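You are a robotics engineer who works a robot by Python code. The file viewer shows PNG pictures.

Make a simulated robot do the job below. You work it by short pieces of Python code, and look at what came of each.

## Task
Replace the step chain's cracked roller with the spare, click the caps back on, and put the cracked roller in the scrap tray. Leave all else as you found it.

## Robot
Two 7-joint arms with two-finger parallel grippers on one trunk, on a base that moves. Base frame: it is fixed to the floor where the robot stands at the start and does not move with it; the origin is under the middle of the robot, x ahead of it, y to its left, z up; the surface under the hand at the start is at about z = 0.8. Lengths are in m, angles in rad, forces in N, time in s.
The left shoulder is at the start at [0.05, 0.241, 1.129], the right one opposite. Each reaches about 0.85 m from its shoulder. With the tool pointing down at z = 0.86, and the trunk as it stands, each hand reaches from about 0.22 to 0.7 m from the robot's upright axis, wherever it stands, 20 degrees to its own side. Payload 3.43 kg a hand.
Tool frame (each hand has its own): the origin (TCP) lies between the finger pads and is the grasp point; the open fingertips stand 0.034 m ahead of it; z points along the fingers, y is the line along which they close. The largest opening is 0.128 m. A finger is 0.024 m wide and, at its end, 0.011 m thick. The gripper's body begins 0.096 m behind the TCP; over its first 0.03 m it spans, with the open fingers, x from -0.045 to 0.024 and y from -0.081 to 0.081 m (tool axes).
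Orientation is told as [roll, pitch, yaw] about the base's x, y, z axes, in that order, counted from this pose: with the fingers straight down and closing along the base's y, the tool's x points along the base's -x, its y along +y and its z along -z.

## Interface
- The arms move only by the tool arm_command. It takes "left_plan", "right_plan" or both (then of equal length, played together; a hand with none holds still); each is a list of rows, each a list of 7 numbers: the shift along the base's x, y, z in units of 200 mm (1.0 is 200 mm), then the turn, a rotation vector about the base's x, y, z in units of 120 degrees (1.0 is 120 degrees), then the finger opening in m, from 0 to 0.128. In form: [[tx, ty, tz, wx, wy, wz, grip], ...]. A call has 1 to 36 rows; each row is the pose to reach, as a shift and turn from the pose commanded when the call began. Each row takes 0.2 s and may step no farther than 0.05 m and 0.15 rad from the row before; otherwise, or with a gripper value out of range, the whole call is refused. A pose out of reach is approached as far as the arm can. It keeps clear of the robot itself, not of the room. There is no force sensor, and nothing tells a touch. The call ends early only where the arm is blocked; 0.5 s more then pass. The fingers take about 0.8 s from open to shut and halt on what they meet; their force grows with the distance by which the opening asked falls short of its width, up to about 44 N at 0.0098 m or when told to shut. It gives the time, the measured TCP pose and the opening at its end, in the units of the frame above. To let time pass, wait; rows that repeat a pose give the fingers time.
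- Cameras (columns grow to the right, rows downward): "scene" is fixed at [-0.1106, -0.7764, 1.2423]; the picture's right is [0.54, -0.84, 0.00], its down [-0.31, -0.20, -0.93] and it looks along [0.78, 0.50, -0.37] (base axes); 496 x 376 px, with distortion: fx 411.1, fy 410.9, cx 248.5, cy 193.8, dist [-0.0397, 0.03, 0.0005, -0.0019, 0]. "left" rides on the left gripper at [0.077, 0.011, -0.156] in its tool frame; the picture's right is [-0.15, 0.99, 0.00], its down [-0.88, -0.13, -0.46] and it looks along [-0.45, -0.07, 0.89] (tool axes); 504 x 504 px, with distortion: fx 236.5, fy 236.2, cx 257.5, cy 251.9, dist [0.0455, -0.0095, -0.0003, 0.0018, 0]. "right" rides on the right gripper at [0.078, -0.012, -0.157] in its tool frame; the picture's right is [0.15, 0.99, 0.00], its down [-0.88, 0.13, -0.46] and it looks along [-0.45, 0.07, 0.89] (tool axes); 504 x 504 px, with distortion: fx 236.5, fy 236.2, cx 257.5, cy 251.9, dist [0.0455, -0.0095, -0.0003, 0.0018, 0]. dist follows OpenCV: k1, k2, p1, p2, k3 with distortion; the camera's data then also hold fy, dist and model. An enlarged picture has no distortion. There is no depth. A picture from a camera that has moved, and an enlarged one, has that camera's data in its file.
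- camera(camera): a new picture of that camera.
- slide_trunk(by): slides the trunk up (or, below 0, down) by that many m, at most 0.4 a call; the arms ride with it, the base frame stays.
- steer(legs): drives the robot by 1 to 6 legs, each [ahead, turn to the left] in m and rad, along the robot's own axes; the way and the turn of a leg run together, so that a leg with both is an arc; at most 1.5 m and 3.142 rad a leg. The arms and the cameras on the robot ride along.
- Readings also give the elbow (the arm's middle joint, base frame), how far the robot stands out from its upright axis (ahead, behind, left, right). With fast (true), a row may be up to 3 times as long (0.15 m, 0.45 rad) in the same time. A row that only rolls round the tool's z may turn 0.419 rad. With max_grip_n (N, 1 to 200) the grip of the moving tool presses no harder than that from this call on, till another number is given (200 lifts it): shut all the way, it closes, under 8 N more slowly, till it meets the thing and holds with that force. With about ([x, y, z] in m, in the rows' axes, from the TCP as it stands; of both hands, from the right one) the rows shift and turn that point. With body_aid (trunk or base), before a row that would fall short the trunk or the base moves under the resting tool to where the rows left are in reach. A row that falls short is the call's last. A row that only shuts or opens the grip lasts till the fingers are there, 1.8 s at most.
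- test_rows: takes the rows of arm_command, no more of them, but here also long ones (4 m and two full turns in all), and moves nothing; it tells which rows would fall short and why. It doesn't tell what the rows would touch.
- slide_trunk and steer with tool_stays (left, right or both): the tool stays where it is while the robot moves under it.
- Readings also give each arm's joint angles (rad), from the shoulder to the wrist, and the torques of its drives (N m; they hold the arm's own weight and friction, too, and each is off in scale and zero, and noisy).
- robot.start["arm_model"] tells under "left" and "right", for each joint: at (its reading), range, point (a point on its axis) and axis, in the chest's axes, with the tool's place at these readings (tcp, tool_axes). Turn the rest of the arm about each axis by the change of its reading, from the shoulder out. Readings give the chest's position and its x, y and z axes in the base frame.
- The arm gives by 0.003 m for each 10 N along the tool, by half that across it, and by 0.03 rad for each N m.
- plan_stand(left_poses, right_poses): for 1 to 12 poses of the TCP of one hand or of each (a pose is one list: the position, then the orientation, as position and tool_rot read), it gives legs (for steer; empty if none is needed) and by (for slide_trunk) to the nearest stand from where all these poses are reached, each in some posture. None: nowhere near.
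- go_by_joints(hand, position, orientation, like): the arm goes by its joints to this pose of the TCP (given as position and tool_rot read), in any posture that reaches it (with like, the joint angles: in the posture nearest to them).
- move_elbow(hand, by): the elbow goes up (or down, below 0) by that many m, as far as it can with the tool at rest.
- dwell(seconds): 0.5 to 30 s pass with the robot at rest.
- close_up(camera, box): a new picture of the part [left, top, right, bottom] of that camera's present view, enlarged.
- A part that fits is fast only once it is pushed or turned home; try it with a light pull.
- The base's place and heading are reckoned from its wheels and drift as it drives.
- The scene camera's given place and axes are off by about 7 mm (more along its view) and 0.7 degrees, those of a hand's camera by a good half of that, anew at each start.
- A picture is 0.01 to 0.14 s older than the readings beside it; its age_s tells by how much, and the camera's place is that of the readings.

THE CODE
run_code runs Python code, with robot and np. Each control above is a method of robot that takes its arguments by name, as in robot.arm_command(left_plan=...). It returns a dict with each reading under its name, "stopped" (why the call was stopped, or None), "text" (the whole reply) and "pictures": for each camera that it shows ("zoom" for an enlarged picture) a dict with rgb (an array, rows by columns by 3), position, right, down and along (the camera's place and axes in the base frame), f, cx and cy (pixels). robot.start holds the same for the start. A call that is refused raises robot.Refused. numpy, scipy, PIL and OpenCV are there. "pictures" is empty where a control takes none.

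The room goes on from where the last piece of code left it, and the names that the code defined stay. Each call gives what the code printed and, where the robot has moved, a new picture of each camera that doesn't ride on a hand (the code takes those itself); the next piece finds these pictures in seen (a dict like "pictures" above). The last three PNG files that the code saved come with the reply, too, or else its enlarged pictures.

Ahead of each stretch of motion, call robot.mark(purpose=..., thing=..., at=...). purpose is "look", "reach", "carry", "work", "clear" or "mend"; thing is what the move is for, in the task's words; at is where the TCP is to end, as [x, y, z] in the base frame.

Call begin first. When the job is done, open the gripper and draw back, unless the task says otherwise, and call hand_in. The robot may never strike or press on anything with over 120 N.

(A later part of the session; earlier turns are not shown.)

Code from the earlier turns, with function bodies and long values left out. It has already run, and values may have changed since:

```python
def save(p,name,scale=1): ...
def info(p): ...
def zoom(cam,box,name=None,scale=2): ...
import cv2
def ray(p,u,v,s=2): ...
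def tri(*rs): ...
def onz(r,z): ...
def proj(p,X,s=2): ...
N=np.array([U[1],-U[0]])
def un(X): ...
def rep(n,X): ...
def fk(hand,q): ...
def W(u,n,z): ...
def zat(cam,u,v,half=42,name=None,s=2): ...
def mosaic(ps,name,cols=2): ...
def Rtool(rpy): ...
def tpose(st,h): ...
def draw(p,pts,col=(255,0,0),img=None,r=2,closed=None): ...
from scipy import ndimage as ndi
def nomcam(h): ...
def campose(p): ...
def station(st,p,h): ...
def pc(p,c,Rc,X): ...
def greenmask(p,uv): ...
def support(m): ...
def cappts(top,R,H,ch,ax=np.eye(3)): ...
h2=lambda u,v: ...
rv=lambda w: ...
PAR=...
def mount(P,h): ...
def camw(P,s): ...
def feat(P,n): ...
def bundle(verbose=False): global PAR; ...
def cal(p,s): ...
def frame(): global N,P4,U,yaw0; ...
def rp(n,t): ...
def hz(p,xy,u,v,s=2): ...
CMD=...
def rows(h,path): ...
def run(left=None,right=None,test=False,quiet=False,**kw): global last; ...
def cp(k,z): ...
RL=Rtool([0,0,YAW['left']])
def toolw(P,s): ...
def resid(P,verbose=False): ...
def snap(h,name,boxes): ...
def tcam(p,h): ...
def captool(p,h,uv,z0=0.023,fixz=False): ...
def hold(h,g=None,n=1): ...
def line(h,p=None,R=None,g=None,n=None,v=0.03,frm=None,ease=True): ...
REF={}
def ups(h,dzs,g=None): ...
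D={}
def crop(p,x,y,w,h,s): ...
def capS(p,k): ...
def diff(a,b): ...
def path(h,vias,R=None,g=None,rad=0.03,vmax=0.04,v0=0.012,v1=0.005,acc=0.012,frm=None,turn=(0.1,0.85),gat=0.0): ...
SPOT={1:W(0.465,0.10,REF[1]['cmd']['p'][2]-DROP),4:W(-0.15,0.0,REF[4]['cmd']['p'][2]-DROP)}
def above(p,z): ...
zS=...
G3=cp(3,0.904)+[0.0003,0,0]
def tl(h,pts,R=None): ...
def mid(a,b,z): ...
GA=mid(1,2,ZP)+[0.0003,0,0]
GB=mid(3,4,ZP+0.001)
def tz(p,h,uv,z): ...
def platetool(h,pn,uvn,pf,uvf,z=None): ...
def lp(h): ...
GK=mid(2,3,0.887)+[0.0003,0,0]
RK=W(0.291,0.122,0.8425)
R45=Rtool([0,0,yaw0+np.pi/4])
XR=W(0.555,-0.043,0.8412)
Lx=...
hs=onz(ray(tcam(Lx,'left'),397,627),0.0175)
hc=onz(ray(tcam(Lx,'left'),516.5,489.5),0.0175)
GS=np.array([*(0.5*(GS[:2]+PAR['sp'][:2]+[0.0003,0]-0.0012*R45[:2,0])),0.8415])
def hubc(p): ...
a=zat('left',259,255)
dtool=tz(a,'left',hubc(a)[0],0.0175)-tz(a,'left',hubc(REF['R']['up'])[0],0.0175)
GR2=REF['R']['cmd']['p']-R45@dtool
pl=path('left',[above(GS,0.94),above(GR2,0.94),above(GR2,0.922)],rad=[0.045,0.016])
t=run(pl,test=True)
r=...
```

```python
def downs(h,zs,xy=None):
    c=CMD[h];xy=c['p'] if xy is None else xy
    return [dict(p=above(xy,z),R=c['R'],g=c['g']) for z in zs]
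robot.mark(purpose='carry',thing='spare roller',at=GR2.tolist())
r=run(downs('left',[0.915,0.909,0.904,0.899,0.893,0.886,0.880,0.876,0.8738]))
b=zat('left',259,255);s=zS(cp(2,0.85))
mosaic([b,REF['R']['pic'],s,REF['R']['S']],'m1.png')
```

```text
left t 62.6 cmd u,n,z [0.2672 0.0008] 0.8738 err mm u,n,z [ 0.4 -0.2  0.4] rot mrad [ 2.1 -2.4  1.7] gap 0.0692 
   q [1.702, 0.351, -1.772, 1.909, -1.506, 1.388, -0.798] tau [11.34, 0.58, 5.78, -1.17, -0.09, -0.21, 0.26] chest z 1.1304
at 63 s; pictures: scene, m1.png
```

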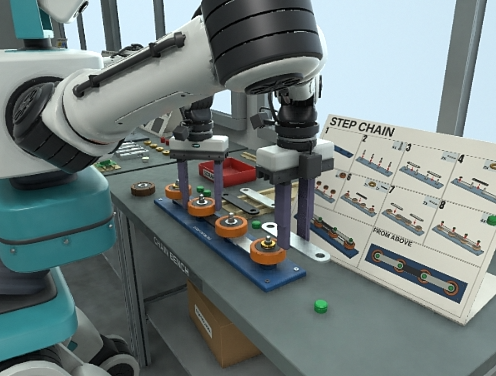

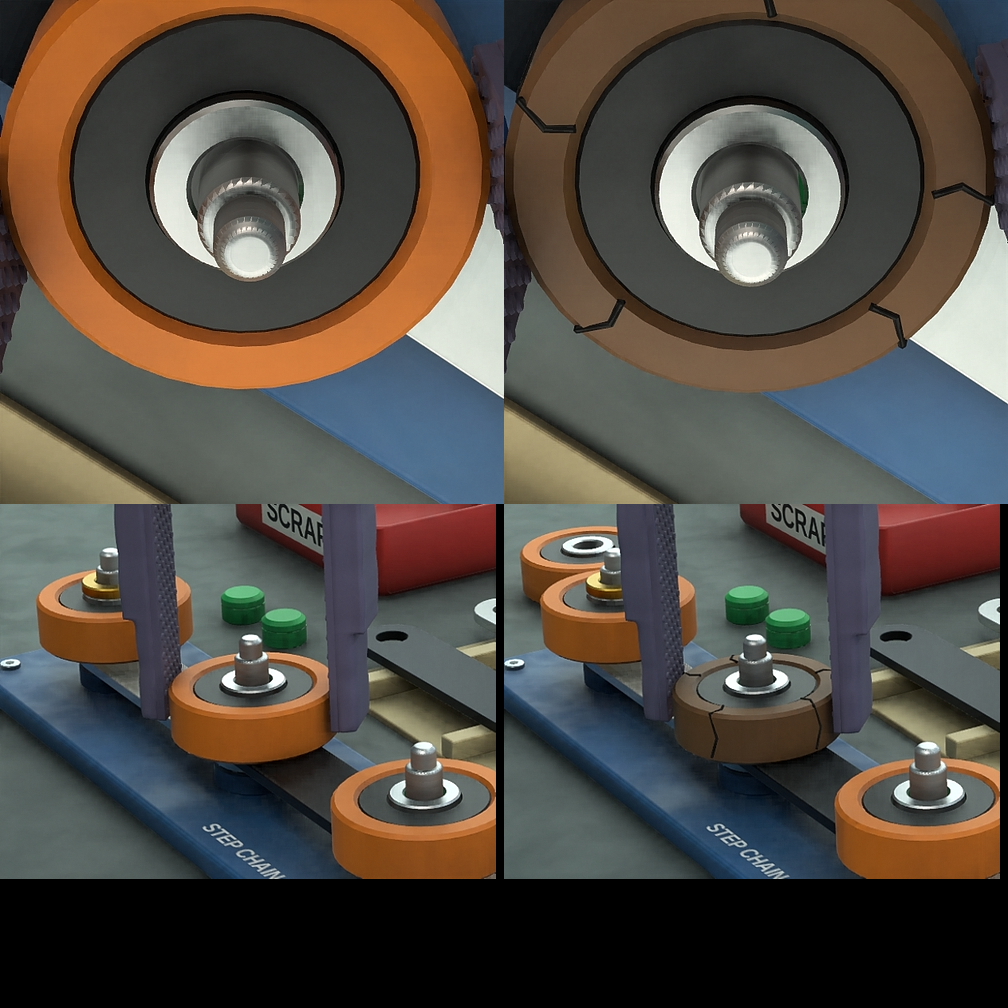

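```python
robot.mark(purpose='clear',thing='spare roller',at=CMD['left']['p'].tolist())
r=run(hold('left',0.086))
RK2=above(RK,0.8432)
pl=path('left',[above(GR2,0.935),above(RK2,0.935),RK2],R=RL,g=0.05,gat=0.25,rad=[0.025,0.04],turn=(0.15,0.78))
t=run(pl,test=True)
if 'every row is in reach' in t['text']:
    robot.mark(purpose='reach',thing='black link',at=RK2.tolist())
    r=run(pl)
    a=lp('left')
    mosaic([a[0],REF['K']['up'][0],a[1],REF['K']['up'][1]],'m1.png')
```

```text
left t 63.3 cmd u,n,z [0.2672 0.0008] 0.8738 err mm u,n,z [ 0.4 -0.1  0.3] rot mrad [ 2.1 -2.4  1.7] gap 0.0862 
   q [1.702, 0.351, -1.772, 1.909, -1.506, 1.388, -0.799] tau [11.83, -0.19, 5.01, -1.62, 0.07, -0.12, 0.2] chest z 1.1304
11 rows: every row is in reach
left t 66.0 cmd u,n,z [0.291 0.122] 0.8432 err mm u,n,z [-0.2 -0.2  0. ] rot mrad [ 4.1 -0.6 -1.6] gap 0.0504 
   q [1.646, 0.302, -1.838, 1.445, -1.47, 1.344, -0.436] tau [14.53, 0.48, 5.37, -1.27, -0.1, -0.23, 0.25] chest z 1.1302
at 66 s; pictures: scene, m1.png
```

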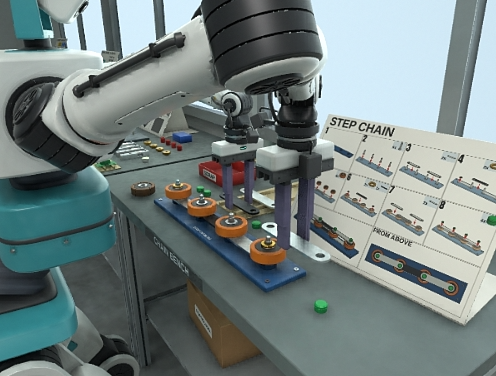

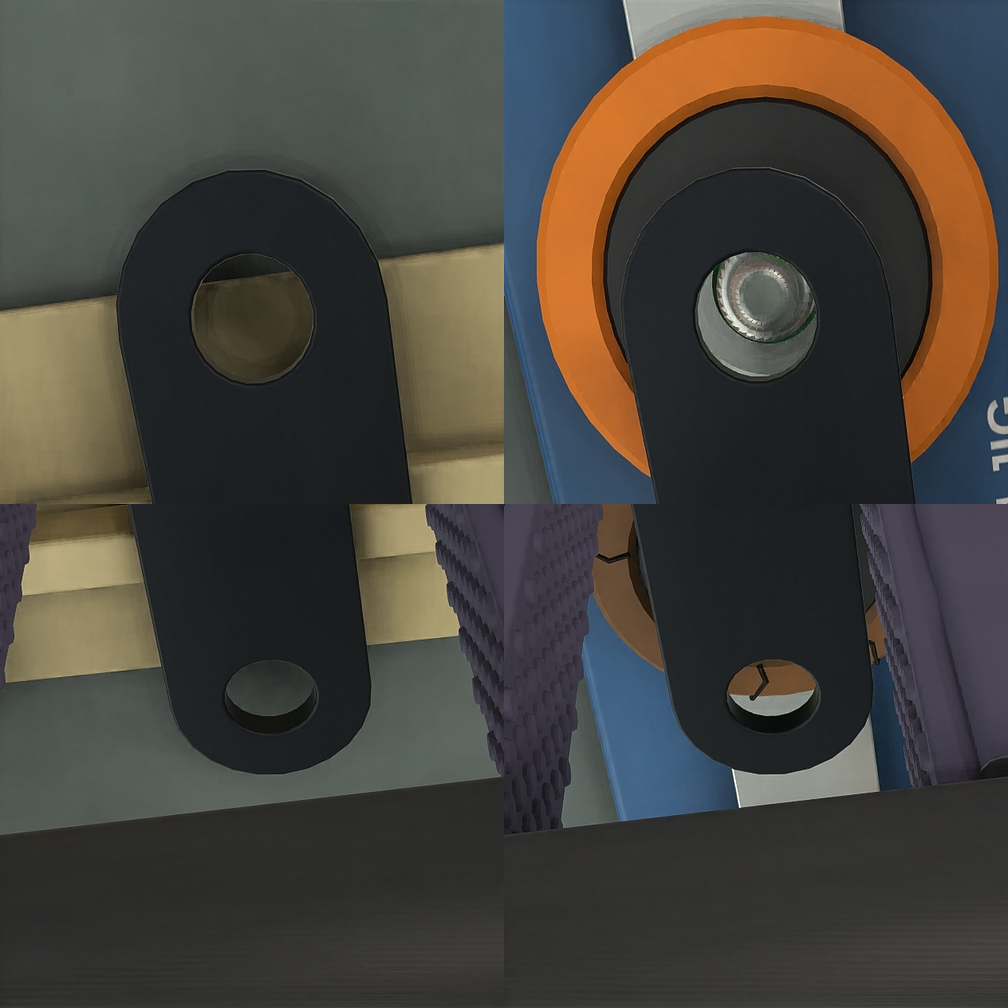

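```python
r=run(hold('left',0.0))
pl=path('left',[above(RK2,0.93),above(GK,0.93),above(GK,0.912)],rad=[0.035,0.016],v0=0.008)
robot.mark(purpose='carry',thing='black link',at=GK.tolist())
r=run(pl)
a=lp('left');s=zS(mid(2,3,0.87),50,'s.png')
mosaic([a[0],REF['K']['up'][0],a[1],REF['K']['up'][1]],'m1.png')
```

```text
left t 67.0 cmd u,n,z [0.291 0.122] 0.8432 err mm u,n,z [ 0.6 -0.5  1.3] rot mrad [-0.7  3.5 -1.6] gap 0.0334 
   q [1.642, 0.307, -1.834, 1.442, -1.466, 1.342, -0.445] tau [13.73, 0.28, 5.66, -1.91, 0.0, -0.27, 0.2] chest z 1.1302
left t 69.3 cmd u,n,z [0.2002 0.0003] 0.912 err mm u,n,z [-0.4  0.5  1. ] rot mrad [-0.9  0.4 -0.6] gap 0.0334 
   q [1.799, 0.14, -1.744, 1.733, -1.367, 1.398, 0.0] tau [11.93, 1.34, 6.2, -2.62, -0.08, -0.23, 0.17] chest z 1.1293
at 69 s; pictures: scene, s.png, m1.png
```

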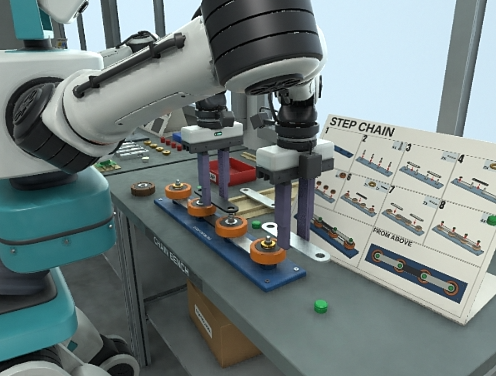

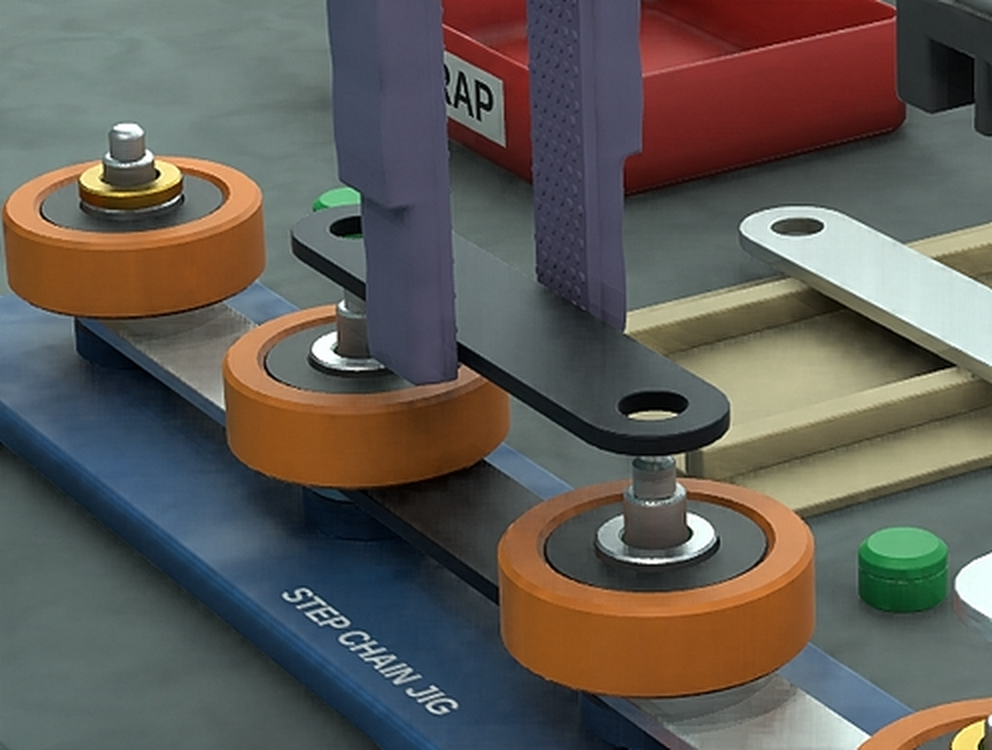

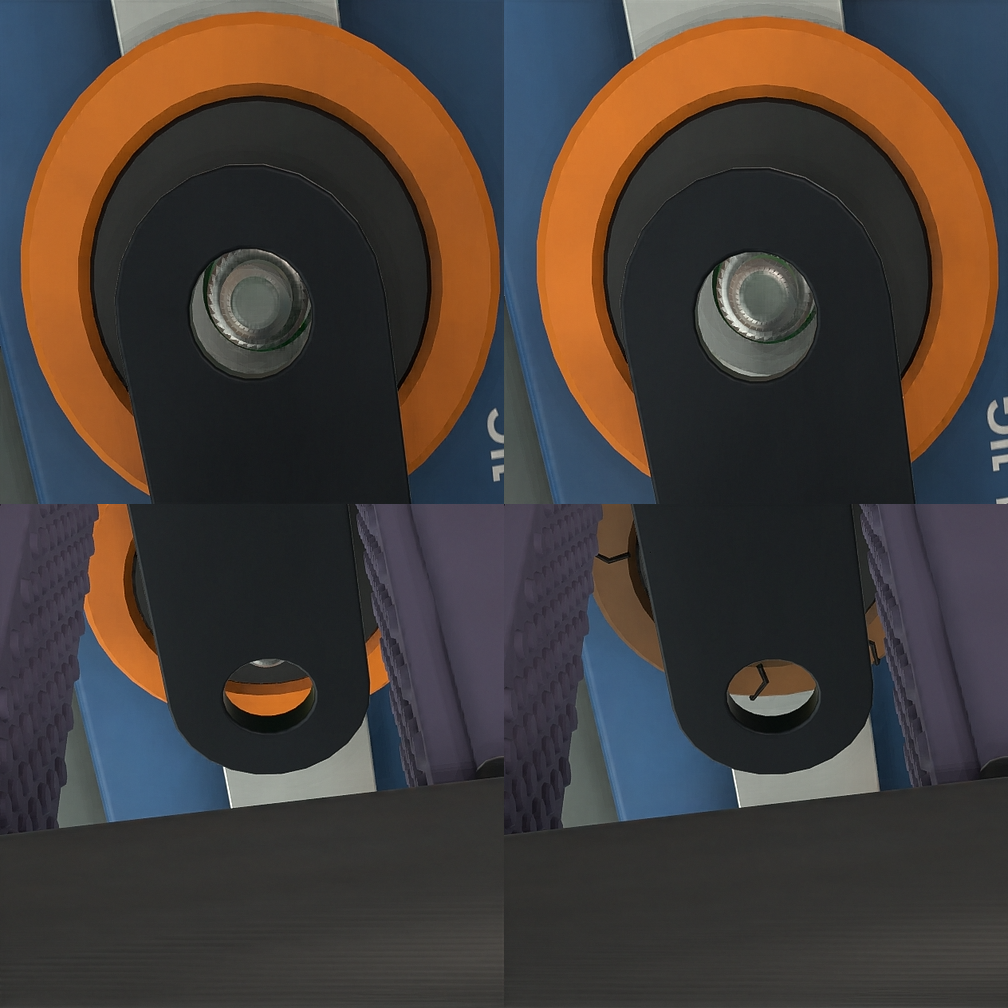

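```python
pin=tz(a[0],'left',(255,301),0.0375);hole=tz(a[0],'left',(251,314.5),0.025);print(pin,hole)
corr=RL@np.array([*(pin-hole)[:2],0]);corr=np.clip(corr,-0.001,0.001);print(corr)
GK2=GK+corr*0.7
robot.mark(purpose='carry',thing='black link',at=GK2.tolist())
r=run(downs('left',[0.906,0.901,0.897,0.893,0.890,0.8868],GK2))
a=lp('left');s=zS(mid(2,3,0.87),50,'s.png')
mosaic([a[0],REF['K']['pics'][0],a[1],REF['K']['pics'][1]],'m1.png')
```

```text
[0.0677 0.0001 0.0375] [0.0673 0.     0.025 ]
[-0.0002 -0.0003  0.    ]
left t 70.8 cmd u,n,z [0.2    0.0003] 0.8868 err mm u,n,z [ 0.   0.7 -0.2] rot mrad [-2.   3.  -0.6] gap 0.0334 
   q [1.758, 0.133, -1.78, 1.733, -1.414, 1.36, 0.007] tau [12.42, 1.04, 6.44, -2.01, -0.18, -0.25, 0.22] chest z 1.1293
at 71 s; pictures: scene, s.png, m1.png
```

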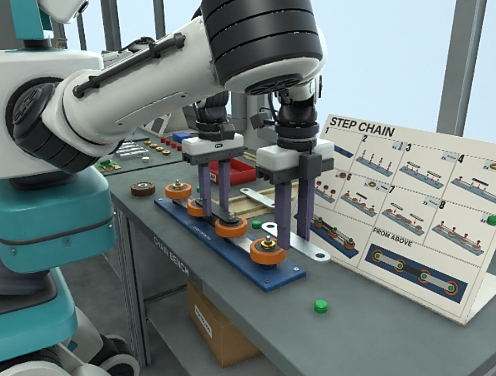

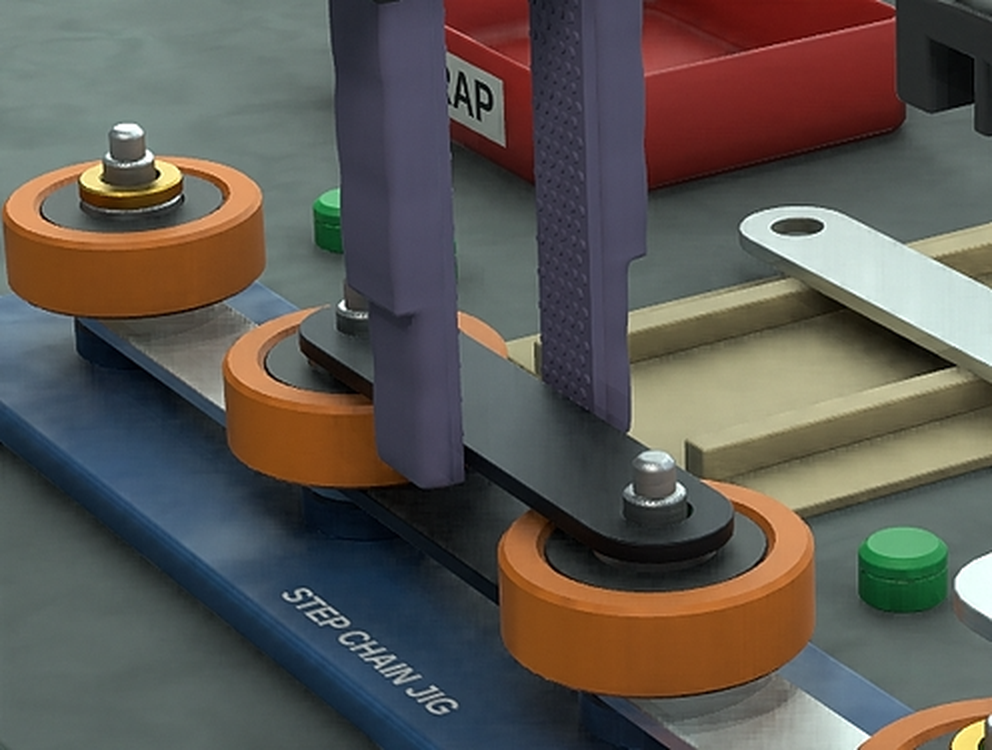

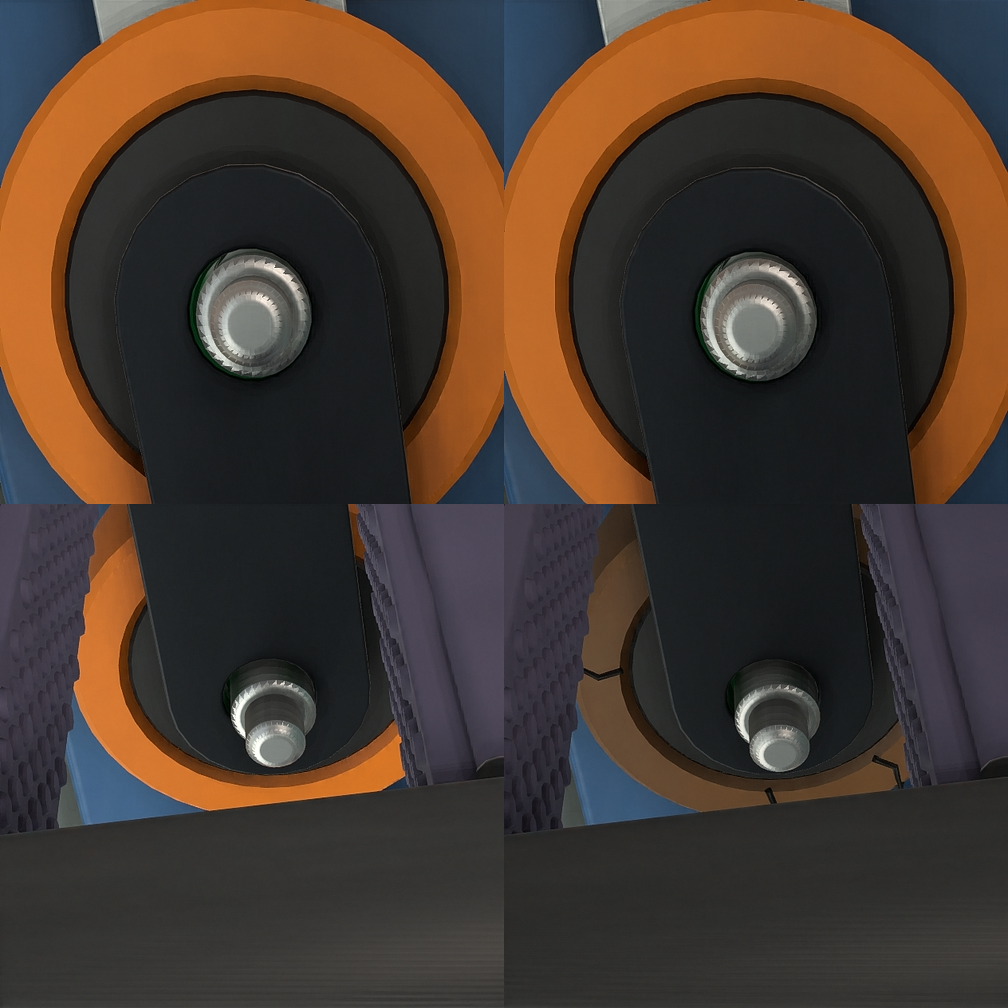

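```python
robot.mark(purpose='clear',thing='black link',at=CMD['left']['p'].tolist())
r=run(hold('left',0.05))
RA2=W(0.290,0.1885,0.8438)
pl=path('left',[above(GK2,0.93),above(RA2,0.93),RA2],rad=[0.025,0.045])
robot.mark(purpose='reach',thing='silver link',at=RA2.tolist())
r=run(pl)
a=lp('left')
mosaic([a[0],REF['A']['up'][0],a[1],REF['A']['up'][1]],'m1.png')
Sb=zoom('scene',[160,160,290,260],'sb.png')
```

```text
left t 71.6 cmd u,n,z [0.2    0.0003] 0.8868 err mm u,n,z [-0.1  0.9 -0.3] rot mrad [-2.   3.  -0.6] gap 0.0504 
   q [1.758, 0.133, -1.78, 1.733, -1.414, 1.36, 0.007] tau [11.79, 0.07, 5.6, -1.85, -0.04, -0.09, 0.22] chest z 1.1293
left t 74.2 cmd u,n,z [0.29   0.1885] 0.8438 err mm u,n,z [0.6 0.4 0.1] rot mrad [-0.1  2.2 -0.6] gap 0.0504 
   q [1.597, 0.173, -1.81, 1.063, -1.431, 1.381, -0.682] tau [15.23, -0.04, 4.57, -2.06, -0.08, -0.16, 0.27] chest z 1.1309
at 74 s; pictures: scene, m1.png, sb.png
```

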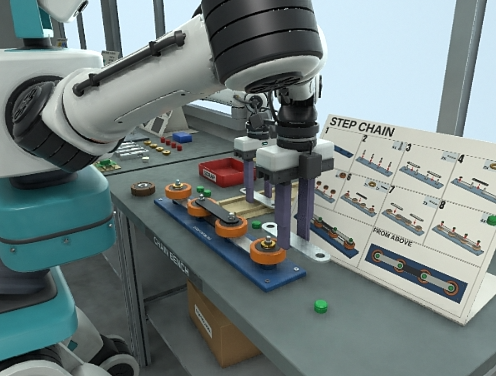

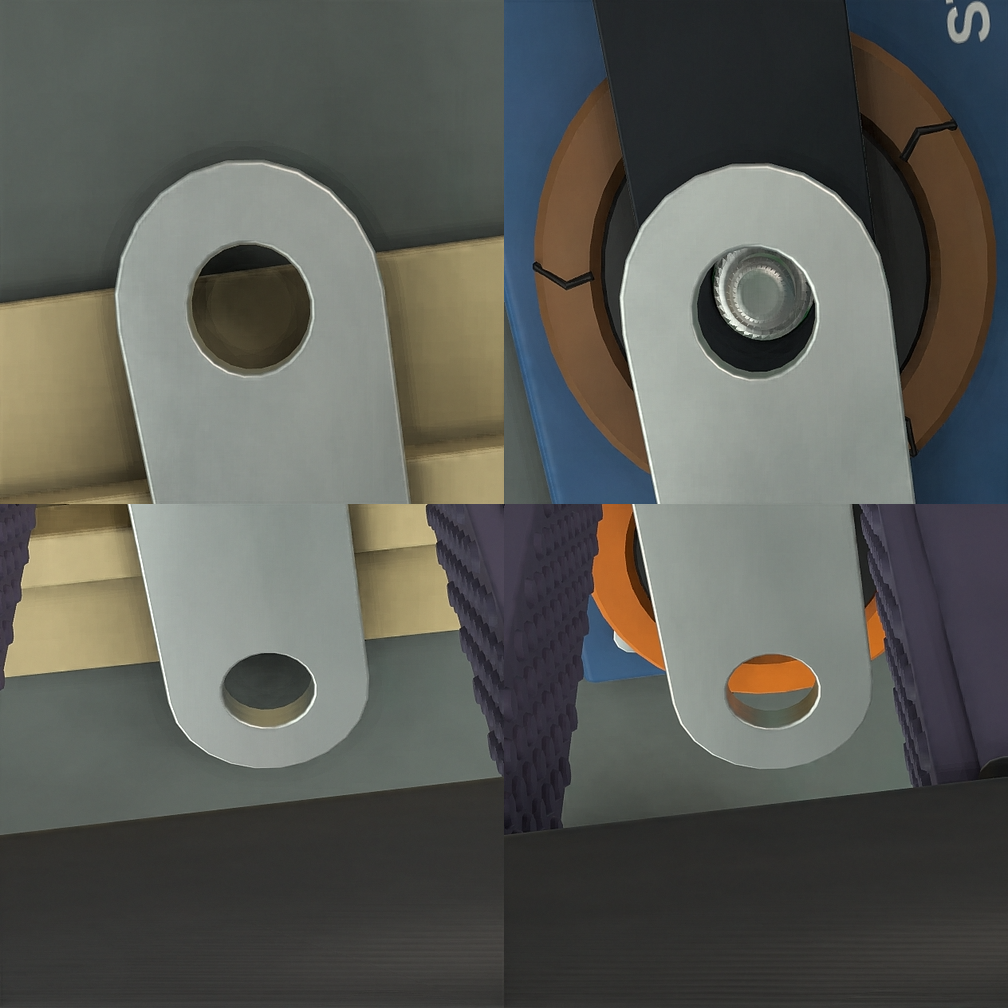

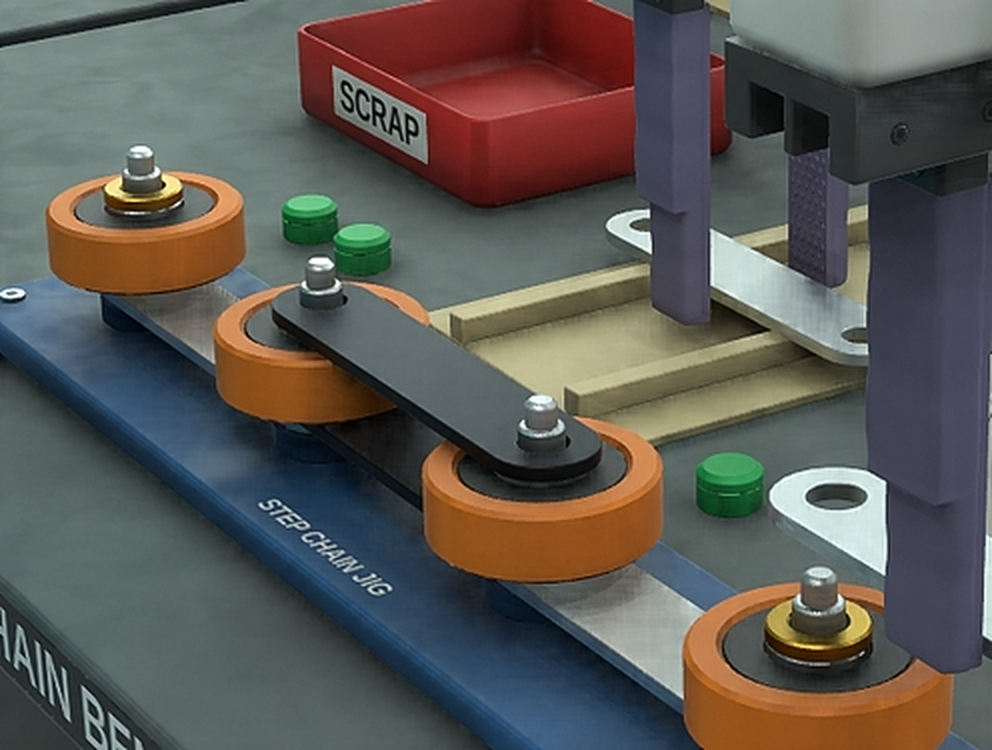

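```python
r=run(hold('left',0.0))
pl=path('left',[above(RA2,0.93),above(GA,0.93),above(GA,0.914)],rad=[0.045,0.014],v0=0.008)
pr=path('right',[above(GB,0.928),above(GB,0.915)],rad=0.012,vmax=0.025)
k=len(pl)-len(pr)
if k>0: pr=hold('right',n=k)+pr
print([round(un(a['p'])[0]-un(b['p'])[0],3) for a,b in zip(pl,pr)])
t=run(pl,pr,test=True)
if 'every row is in reach' in t['text']:
    robot.mark(purpose='carry',thing='silver links',at=GA.tolist())
    r=run(pl,pr)
    a=lp('left');b=lp('right')
    mosaic([a[0],b[0],a[1],b[1]],'m1.png')
    Sb=zoom('scene',[160,160,290,260],'sb.png')
```

```text
left t 75.2 cmd u,n,z [0.29   0.1885] 0.8438 err mm u,n,z [ 0.5  0.5 -0.1] rot mrad [-0.1  2.2 -0.6] gap 0.0334 
   q [1.597, 0.173, -1.81, 1.065, -1.431, 1.381, -0.682] tau [15.19, 0.14, 4.82, -1.5, 0.09, -0.23, 0.23] chest z 1.1309
[np.float64(0.365), np.float64(0.365), np.float64(0.366), np.float64(0.356), np.float64(0.342), np.float64(0.327), np.float64(0.311), np.float64(0.293), np.float64(0.278), np.float64(0.268), np.float64(0.267)]
11 rows: every row is in reach
left t 77.9 cmd u,n,z [0.3335 0.0003] 0.914 err mm u,n,z [ 1.3 -0.9  0.7] rot mrad [-0.1  2.2 -0.6] gap 0.0334 
   q [1.84, 0.574, -1.791, 2.039, -1.398, 1.408, -0.133] tau [11.07, -0.96, 5.43, -2.9, -0.05, -0.13, 0.26] chest z 1.1276
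right t 77.9 cmd u,n,z [0.0668 0.    ] 0.915 err mm u,n,z [-0.2 -0.1 -0.2] rot mrad [-3.2  0.2  1. ] gap 0.0332 
   q [-0.888, 2.525, 0.859, 2.107, -1.199, 1.093, -0.387] tau [10.43, 1.42, 5.79, -2.2, 0.1, 0.04, -0.05] chest z 1.1276
at 78 s; pictures: scene, m1.png, sb.png
```

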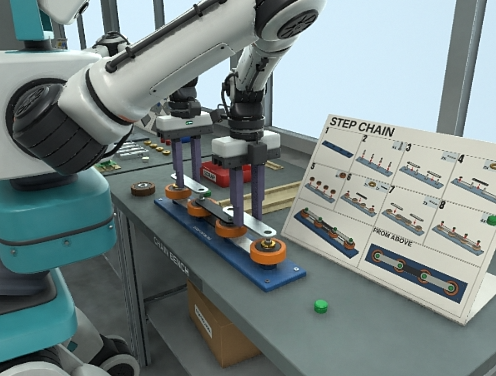

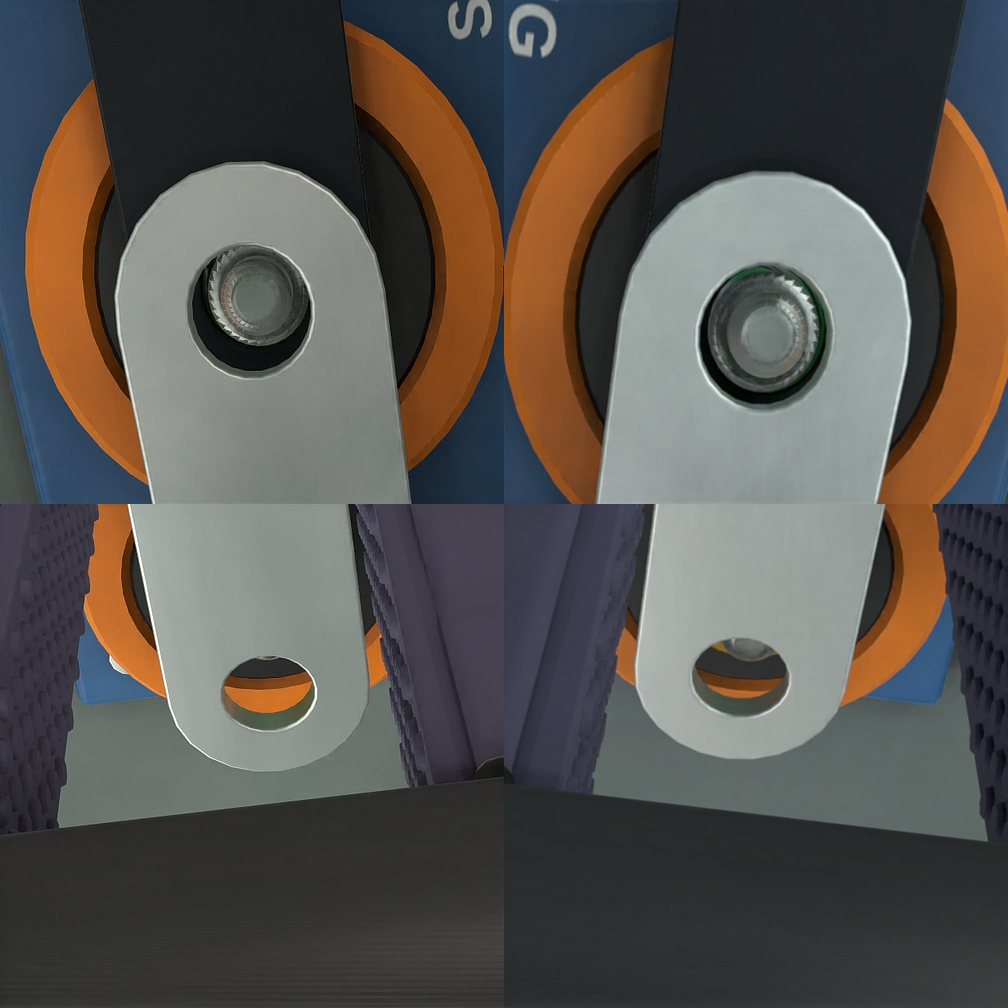

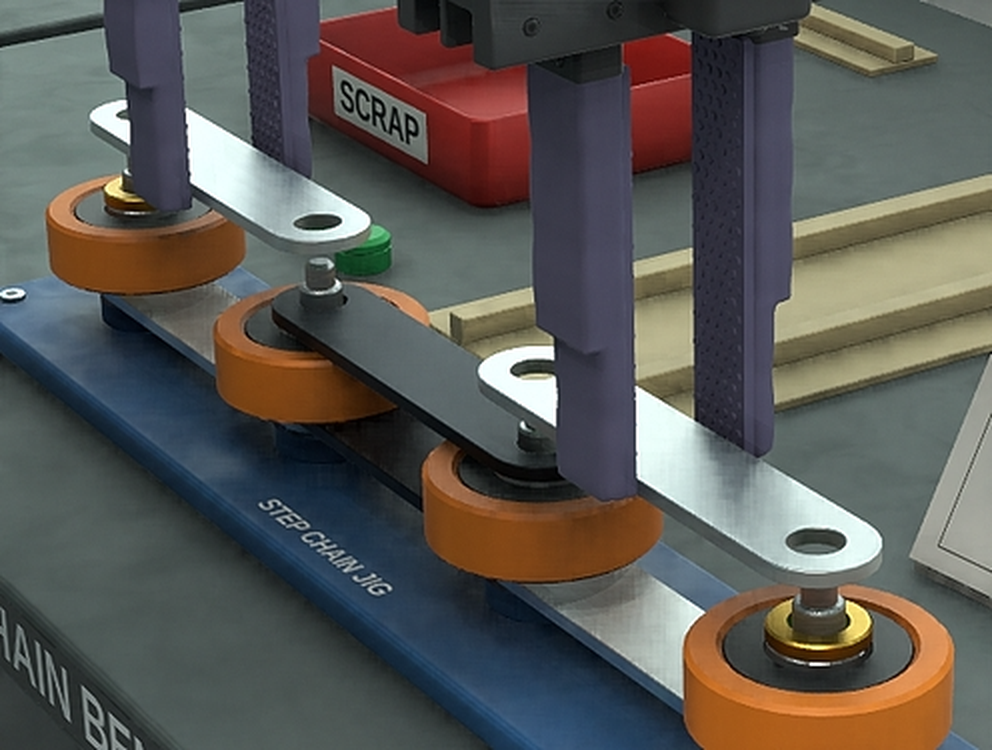

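```python
mosaic([crop(b[0],160,240,200,200,2.5),crop(REF['B']['up'][0],160,240,200,200,2.5),crop(b[1],140,90,200,200,2.5),crop(REF['B']['up'][1],140,90,200,200,2.5)],'m1.png')
def holefit(p,h,uv,r0):
    g=cv2.GaussianBlur(np.asarray(p['rgb']).astype(np.float32).min(2),(0,0),1.0)
    pts=[]
    for t in np.linspace(0,2*np.pi,60,endpoint=False):
        rs=np.linspace(0.8,1.2,81);X=uv[0]+rs*r0[0]*np.cos(t);Y=uv[1]+rs*r0[1]*np.sin(t)
        v=ndi.map_coordinates(g,[Y,X],order=1);d=np.abs(np.gradient(v));idx=np.nonzero(d>0.5*d.max())[0]
        k=idx[-1]-2;pts.append((X[k],Y[k]))
    e=cv2.fitEllipse(np.array(pts,np.float32));return np.array(e[0]),np.array(e[1])
out={}
for n,h,ps,un_,uf in [('Bnow','right',b,(261,336),(237,174)),('Bref','right',REF['B']['up'],(262,338),(237,185)),('Anow','left',a,(250,311),(269,190)),('Aref','left',REF['A']['up'],(252,313),(269,188))]:
    e1=holefit(ps[0],h,un_,(66,73) if h=='right' else (62,67));e2=holefit(ps[1],h,uf,(48,39) if h=='right' else (46,37))
    out[n]=platetool(h,ps[0],e1[0],ps[1],e2[0]);print(n,e1,e2,'\n   ',out[n])
print('pin near R',tz(b[0],'right',(263,335),0.0405),'pin near L',tz(a[0],'left',(255,298),0.040))
```

```text
Bnow (array([260.7775, 337.0988]), array([134.3173, 148.0916])) (array([236.1396, 172.5749]), array([80.5804, 97.9193])) 
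    (array([-0.0004,  0.0001,  0.0306]), np.float64(0.0018871165369473385), array([0.0663, 0.0002, 0.0306]), array([-0.067 , -0.    ,  0.0306]))
Bref (array([261.9187, 337.9654]), array([137.0019, 150.0679])) (array([235.9767, 183.9727]), array([80.8225, 99.4905])) 
    (array([-0.0003,  0.0001,  0.0276]), np.float64(0.0008906915880099205), array([0.0664, 0.0002, 0.0276]), array([-0.067 ,  0.    ,  0.0276]))
Anow (array([249.2548, 310.2221]), array([126.1931, 135.4763])) (array([268.0707, 189.1611]), array([75.0268, 97.3207])) 
    (array([0.0012, 0.    , 0.0252]), np.float64(-0.002206022984249426), array([ 0.0678, -0.0001,  0.0252]), array([-0.0655,  0.0002,  0.0252]))
Aref (array([250.0379, 311.4671]), array([126.0018, 134.7308])) (array([267.7852, 186.6944]), array([75.0298, 97.2941])) 
    (array([0.0009, 0.    , 0.0262]), np.float64(-0.0018182039648733212), array([ 0.0676, -0.0001,  0.0262]), array([-0.0657,  0.0001,  0.0262]))
pin near R [0.0662 0.0011 0.0405] pin near L [ 0.0678 -0.      0.04  ]
at 78 s; pictures: m1.png
```

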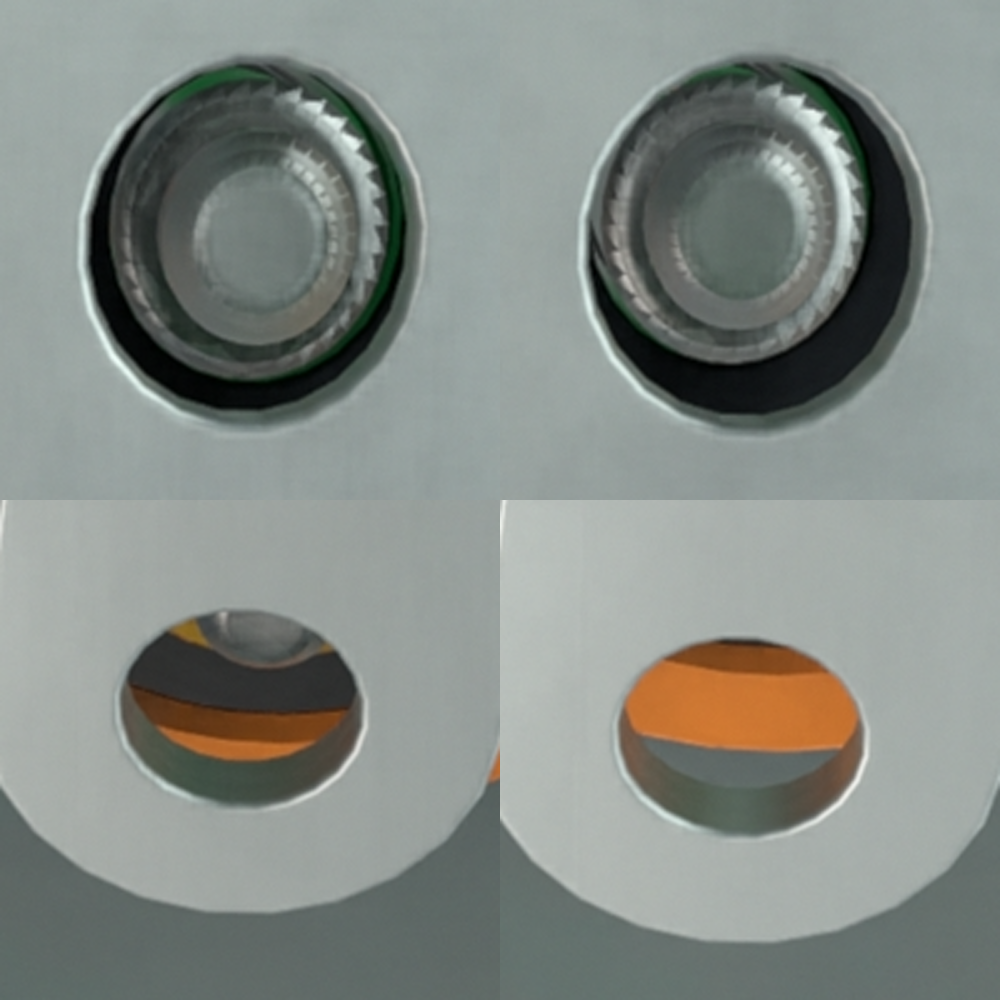

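```python
print(tz(b[1],'right',(244,139),0.0405))
GB2=GB+np.array([*N,0])*0.0006
robot.mark(purpose='carry',thing='silver links',at=above(GA,0.891).tolist())
r=run(downs('left',[0.908,0.903,0.899,0.896,0.893,0.891],GA),downs('right',[0.9115,0.9075,0.904,0.901,0.898,0.8958],GB2))
a=lp('left');b=lp('right')
mosaic([a[0],b[0],a[1],b[1]],'m1.png')
Sb=zoom('scene',[160,170,290,270],'sb.png')
```

```text
[-0.0677  0.001   0.0405]
left t 79.2 cmd u,n,z [0.3335 0.0003] 0.891 err mm u,n,z [ 0.7 -0.   0.9] rot mrad [-0.1  2.2 -0.6] gap 0.0334 
   q [1.798, 0.569, -1.819, 2.04, -1.452, 1.375, -0.12] tau [10.55, -0.72, 5.06, -1.88, -0.23, -0.2, 0.25] chest z 1.1277
right t 79.2 cmd u,n,z [0.0668 0.0006] 0.8958 err mm u,n,z [-0.1 -1.3  0.5] rot mrad [-4.6  1.9  1. ] gap 0.0332 
   q [-0.923, 2.543, 0.833, 2.105, -1.239, 1.051, -0.368] tau [9.7, 0.83, 4.95, -1.62, -0.02, -0.16, -0.07] chest z 1.1277
at 79 s; pictures: scene, m1.png, sb.png
```

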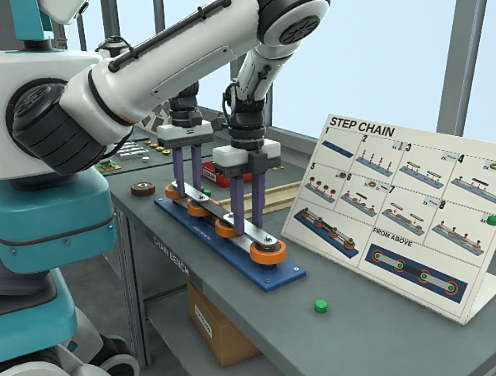

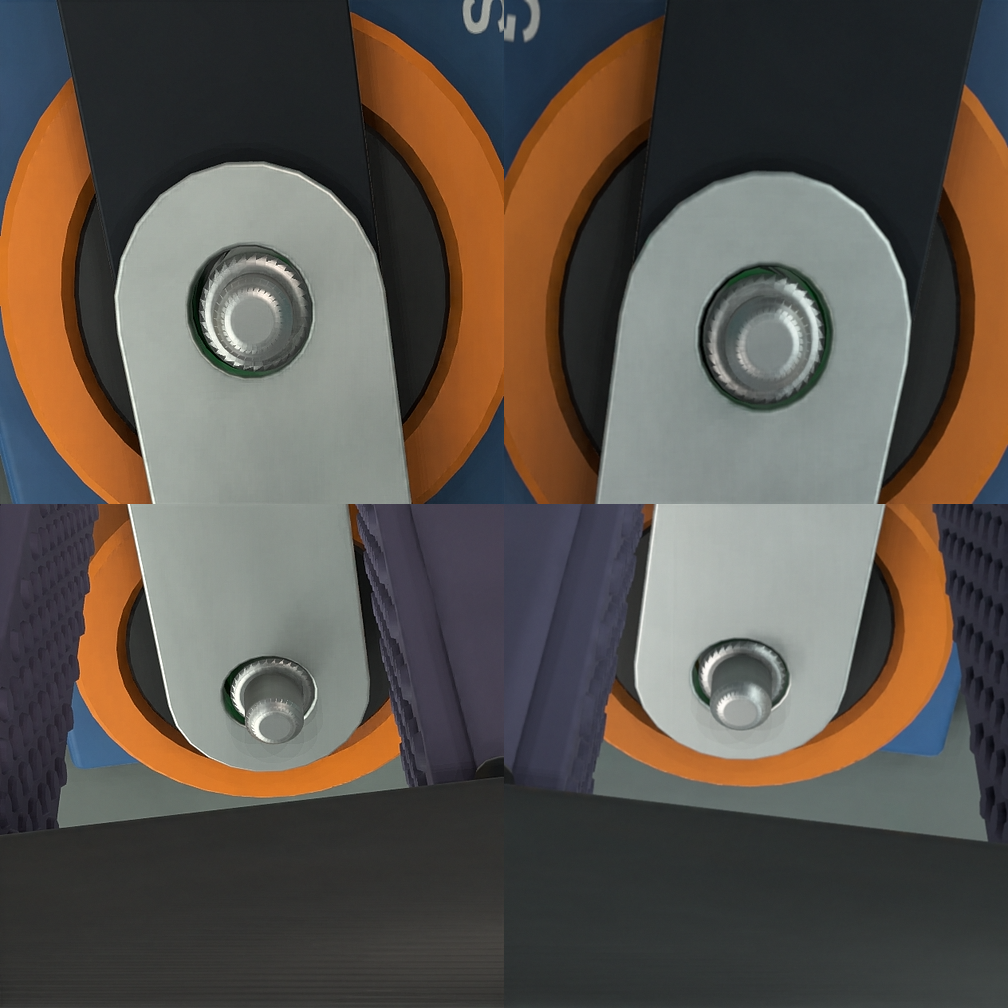

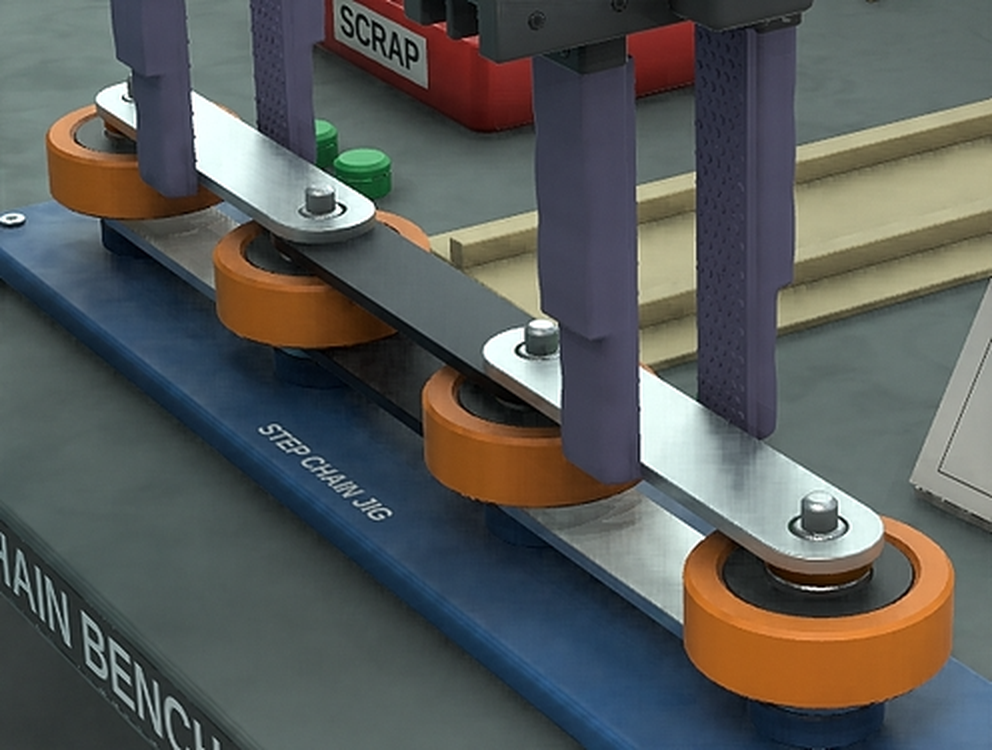

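```python
robot.mark(purpose='clear',thing='silver links',at=CMD['left']['p'].tolist())
r=run(hold('left',0.046),hold('right',0.046))
P3=SPOT[3]+[0,0,0.001];P4s=SPOT[4]+[0,0,0.001]
pl=path('left',[above(CMD['left']['p'],0.935),above(P3,0.935),P3],rad=[0.025,0.04],g=0.038,gat=0.3)
pr=path('right',[above(CMD['right']['p'],0.935),above(P4s,0.935),P4s],rad=[0.022,0.045],g=0.038,gat=0.3)
print(len(pl),len(pr),[round(un(a['p'])[0]-un(b['p'])[0],3) for a,b in zip(pl,pr)])
t=run(pl,pr,test=True)
if 'every row is in reach' in t['text']:
    robot.mark(purpose='reach',thing='caps',at=P3.tolist())
    r=run(pl,pr)
    a=zat('left',259,255);b=zat('right',257,245)
    print(captool(a,'left',(252,200)));print(captool(b,'right',(252,200)))
    mosaic([a,b],'m1.png')
    Sb=zoom('scene',[160,170,290,270],'sb.png')
```

```text
left t 80.0 cmd u,n,z [0.3335 0.0003] 0.891 err mm u,n,z [ 0.9 -0.3  0.6] rot mrad [-0.1  2.2 -0.6] gap 0.0459 
   q [1.796, 0.569, -1.82, 2.04, -1.456, 1.374, -0.12] tau [10.48, -0.18, 4.97, -1.73, -0.01, -0.13, 0.18] chest z 1.1276
right t 80.0 cmd u,n,z [0.0668 0.0006] 0.8958 err mm u,n,z [ 0.5 -1.1 -0.5] rot mrad [-4.6  1.9  1. ] gap 0.0464 
   q [-0.925, 2.543, 0.831, 2.105, -1.243, 1.047, -0.367] tau [10.59, 0.9, 5.31, -1.28, -0.04, -0.13, 0.04] chest z 1.1276
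11 12 [np.float64(0.267), np.float64(0.269), np.float64(0.273), np.float64(0.277), np.float64(0.281), np.float64(0.285), np.float64(0.302), np.float64(0.32), np.float64(0.322), np.float64(0.322), np.float64(0.322)]
12 rows: every row is in reach
left t 82.8 cmd u,n,z [0.172 0.095] 0.837 err mm u,n,z [-0.1 -1.5  0.8] rot mrad [-2.8  1.2 -0.6] gap 0.038 
   q [1.623, -0.024, -1.833, 1.246, -1.433, 1.339, -0.309] tau [14.33, 0.36, 5.22, -2.2, 0.05, -0.14, 0.14] chest z 1.1285
right t 82.8 cmd u,n,z [-0.15 -0.  ] 0.838 err mm u,n,z [ 0.6 -0.2  0.1] rot mrad [-0.1  2.2  1. ] gap 0.0384 
   q [-0.85, 1.915, 0.534, 2.0, -1.499, 1.168, -0.948] tau [8.1, 5.41, 5.98, -0.2, -0.05, -0.08, 0.03] chest z 1.1285
(array([ 0.0012, -0.0002,  0.0242]), array([ 0. , -0.3,  0.4, -0.4, -0. ,  0. ,  0.6, -0.4, -0.7,  1.6,  0. ,
       -0.1, -0.1, -0.5,  0.4,  0.3]))
(array([-0.0008, -0.0001,  0.0255]), array([ 0.3,  0.1,  0.6,  0. ,  0.3, -0.3, -0.4, -0.6, -0.3,  5.4,  0.9,
       -0.3,  0.1, -0.5, -0.2, -0.6]))
at 83 s; pictures: scene, m1.png, sb.png
```

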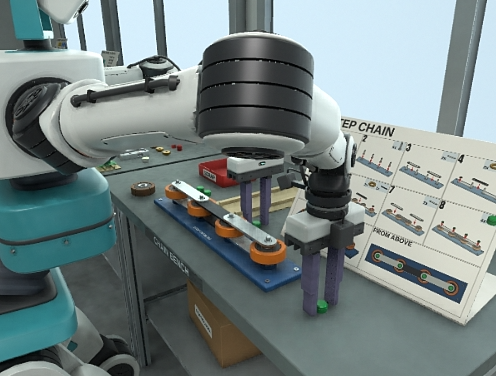

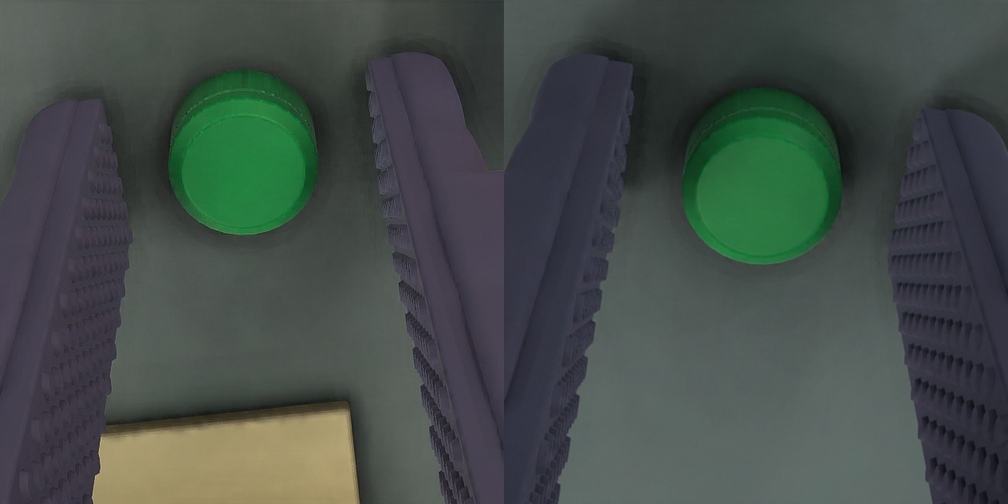

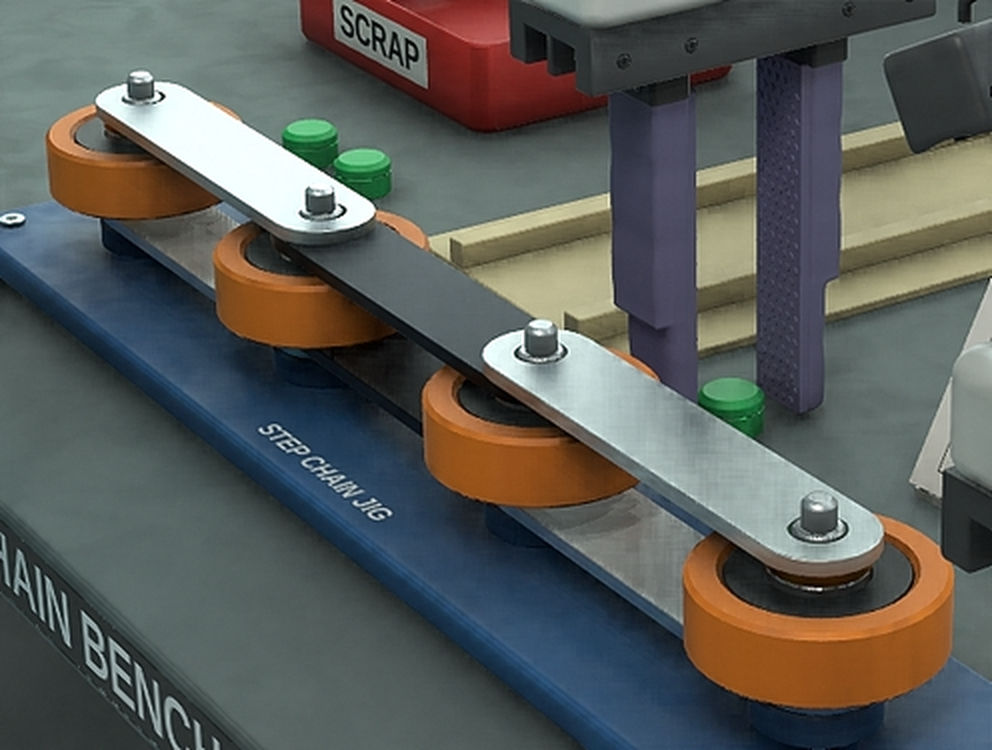

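```python
r=run(hold('left',0.0))
a=zat('left',259,255);cx=captool(a,'left',(252,200),0.0237,True)[0];print(cx,captool(a,'left',(252,200)))
T3=G3+RL@np.array([0.0006-cx[0],0,0])
pl=path('left',[above(P3,0.936),above(T3,0.936),above(T3,0.932)],rad=[0.04,0.004],v0=0.008)
robot.mark(purpose='carry',thing='cap 3',at=T3.tolist())
r=run(pl)
b=zat('left',259,235);s=zS(cp(3,0.88))
mosaic([b,D['L3'],s,D['S3']],'m1.png')
```

```text
left t 83.6 cmd u,n,z [0.172 0.095] 0.837 err mm u,n,z [-0.1 -1.4  0.9] rot mrad [-2.8  1.2 -0.6] gap 0.0203 
   q [1.623, -0.024, -1.833, 1.246, -1.433, 1.339, -0.311] tau [13.72, -0.51, 4.9, -1.67, 0.02, -0.08, 0.13] chest z 1.1285
[0.0015 0.     0.0237] (array([ 0.0008, -0.0001,  0.0253]), array([ 1.8, -0.6, -0.3, -0.4, -0. ,  0.2,  0.4, -0.2, -0.3,  3.5, -0.1,
       -0.3, -0.1, -0.8, -0.3,  4.8]))
left t 85.6 cmd u,n,z [0.1345 0.0003] 0.932 err mm u,n,z [0.  0.1 1.8] rot mrad [-0.9  0.4 -0.6] gap 0.0203 
   q [1.824, -0.068, -1.705, 1.51, -1.307, 1.44, -0.014] tau [11.15, 1.6, 5.54, -2.92, 0.07, -0.19, 0.17] chest z 1.1291
at 86 s; pictures: scene, m1.png
```

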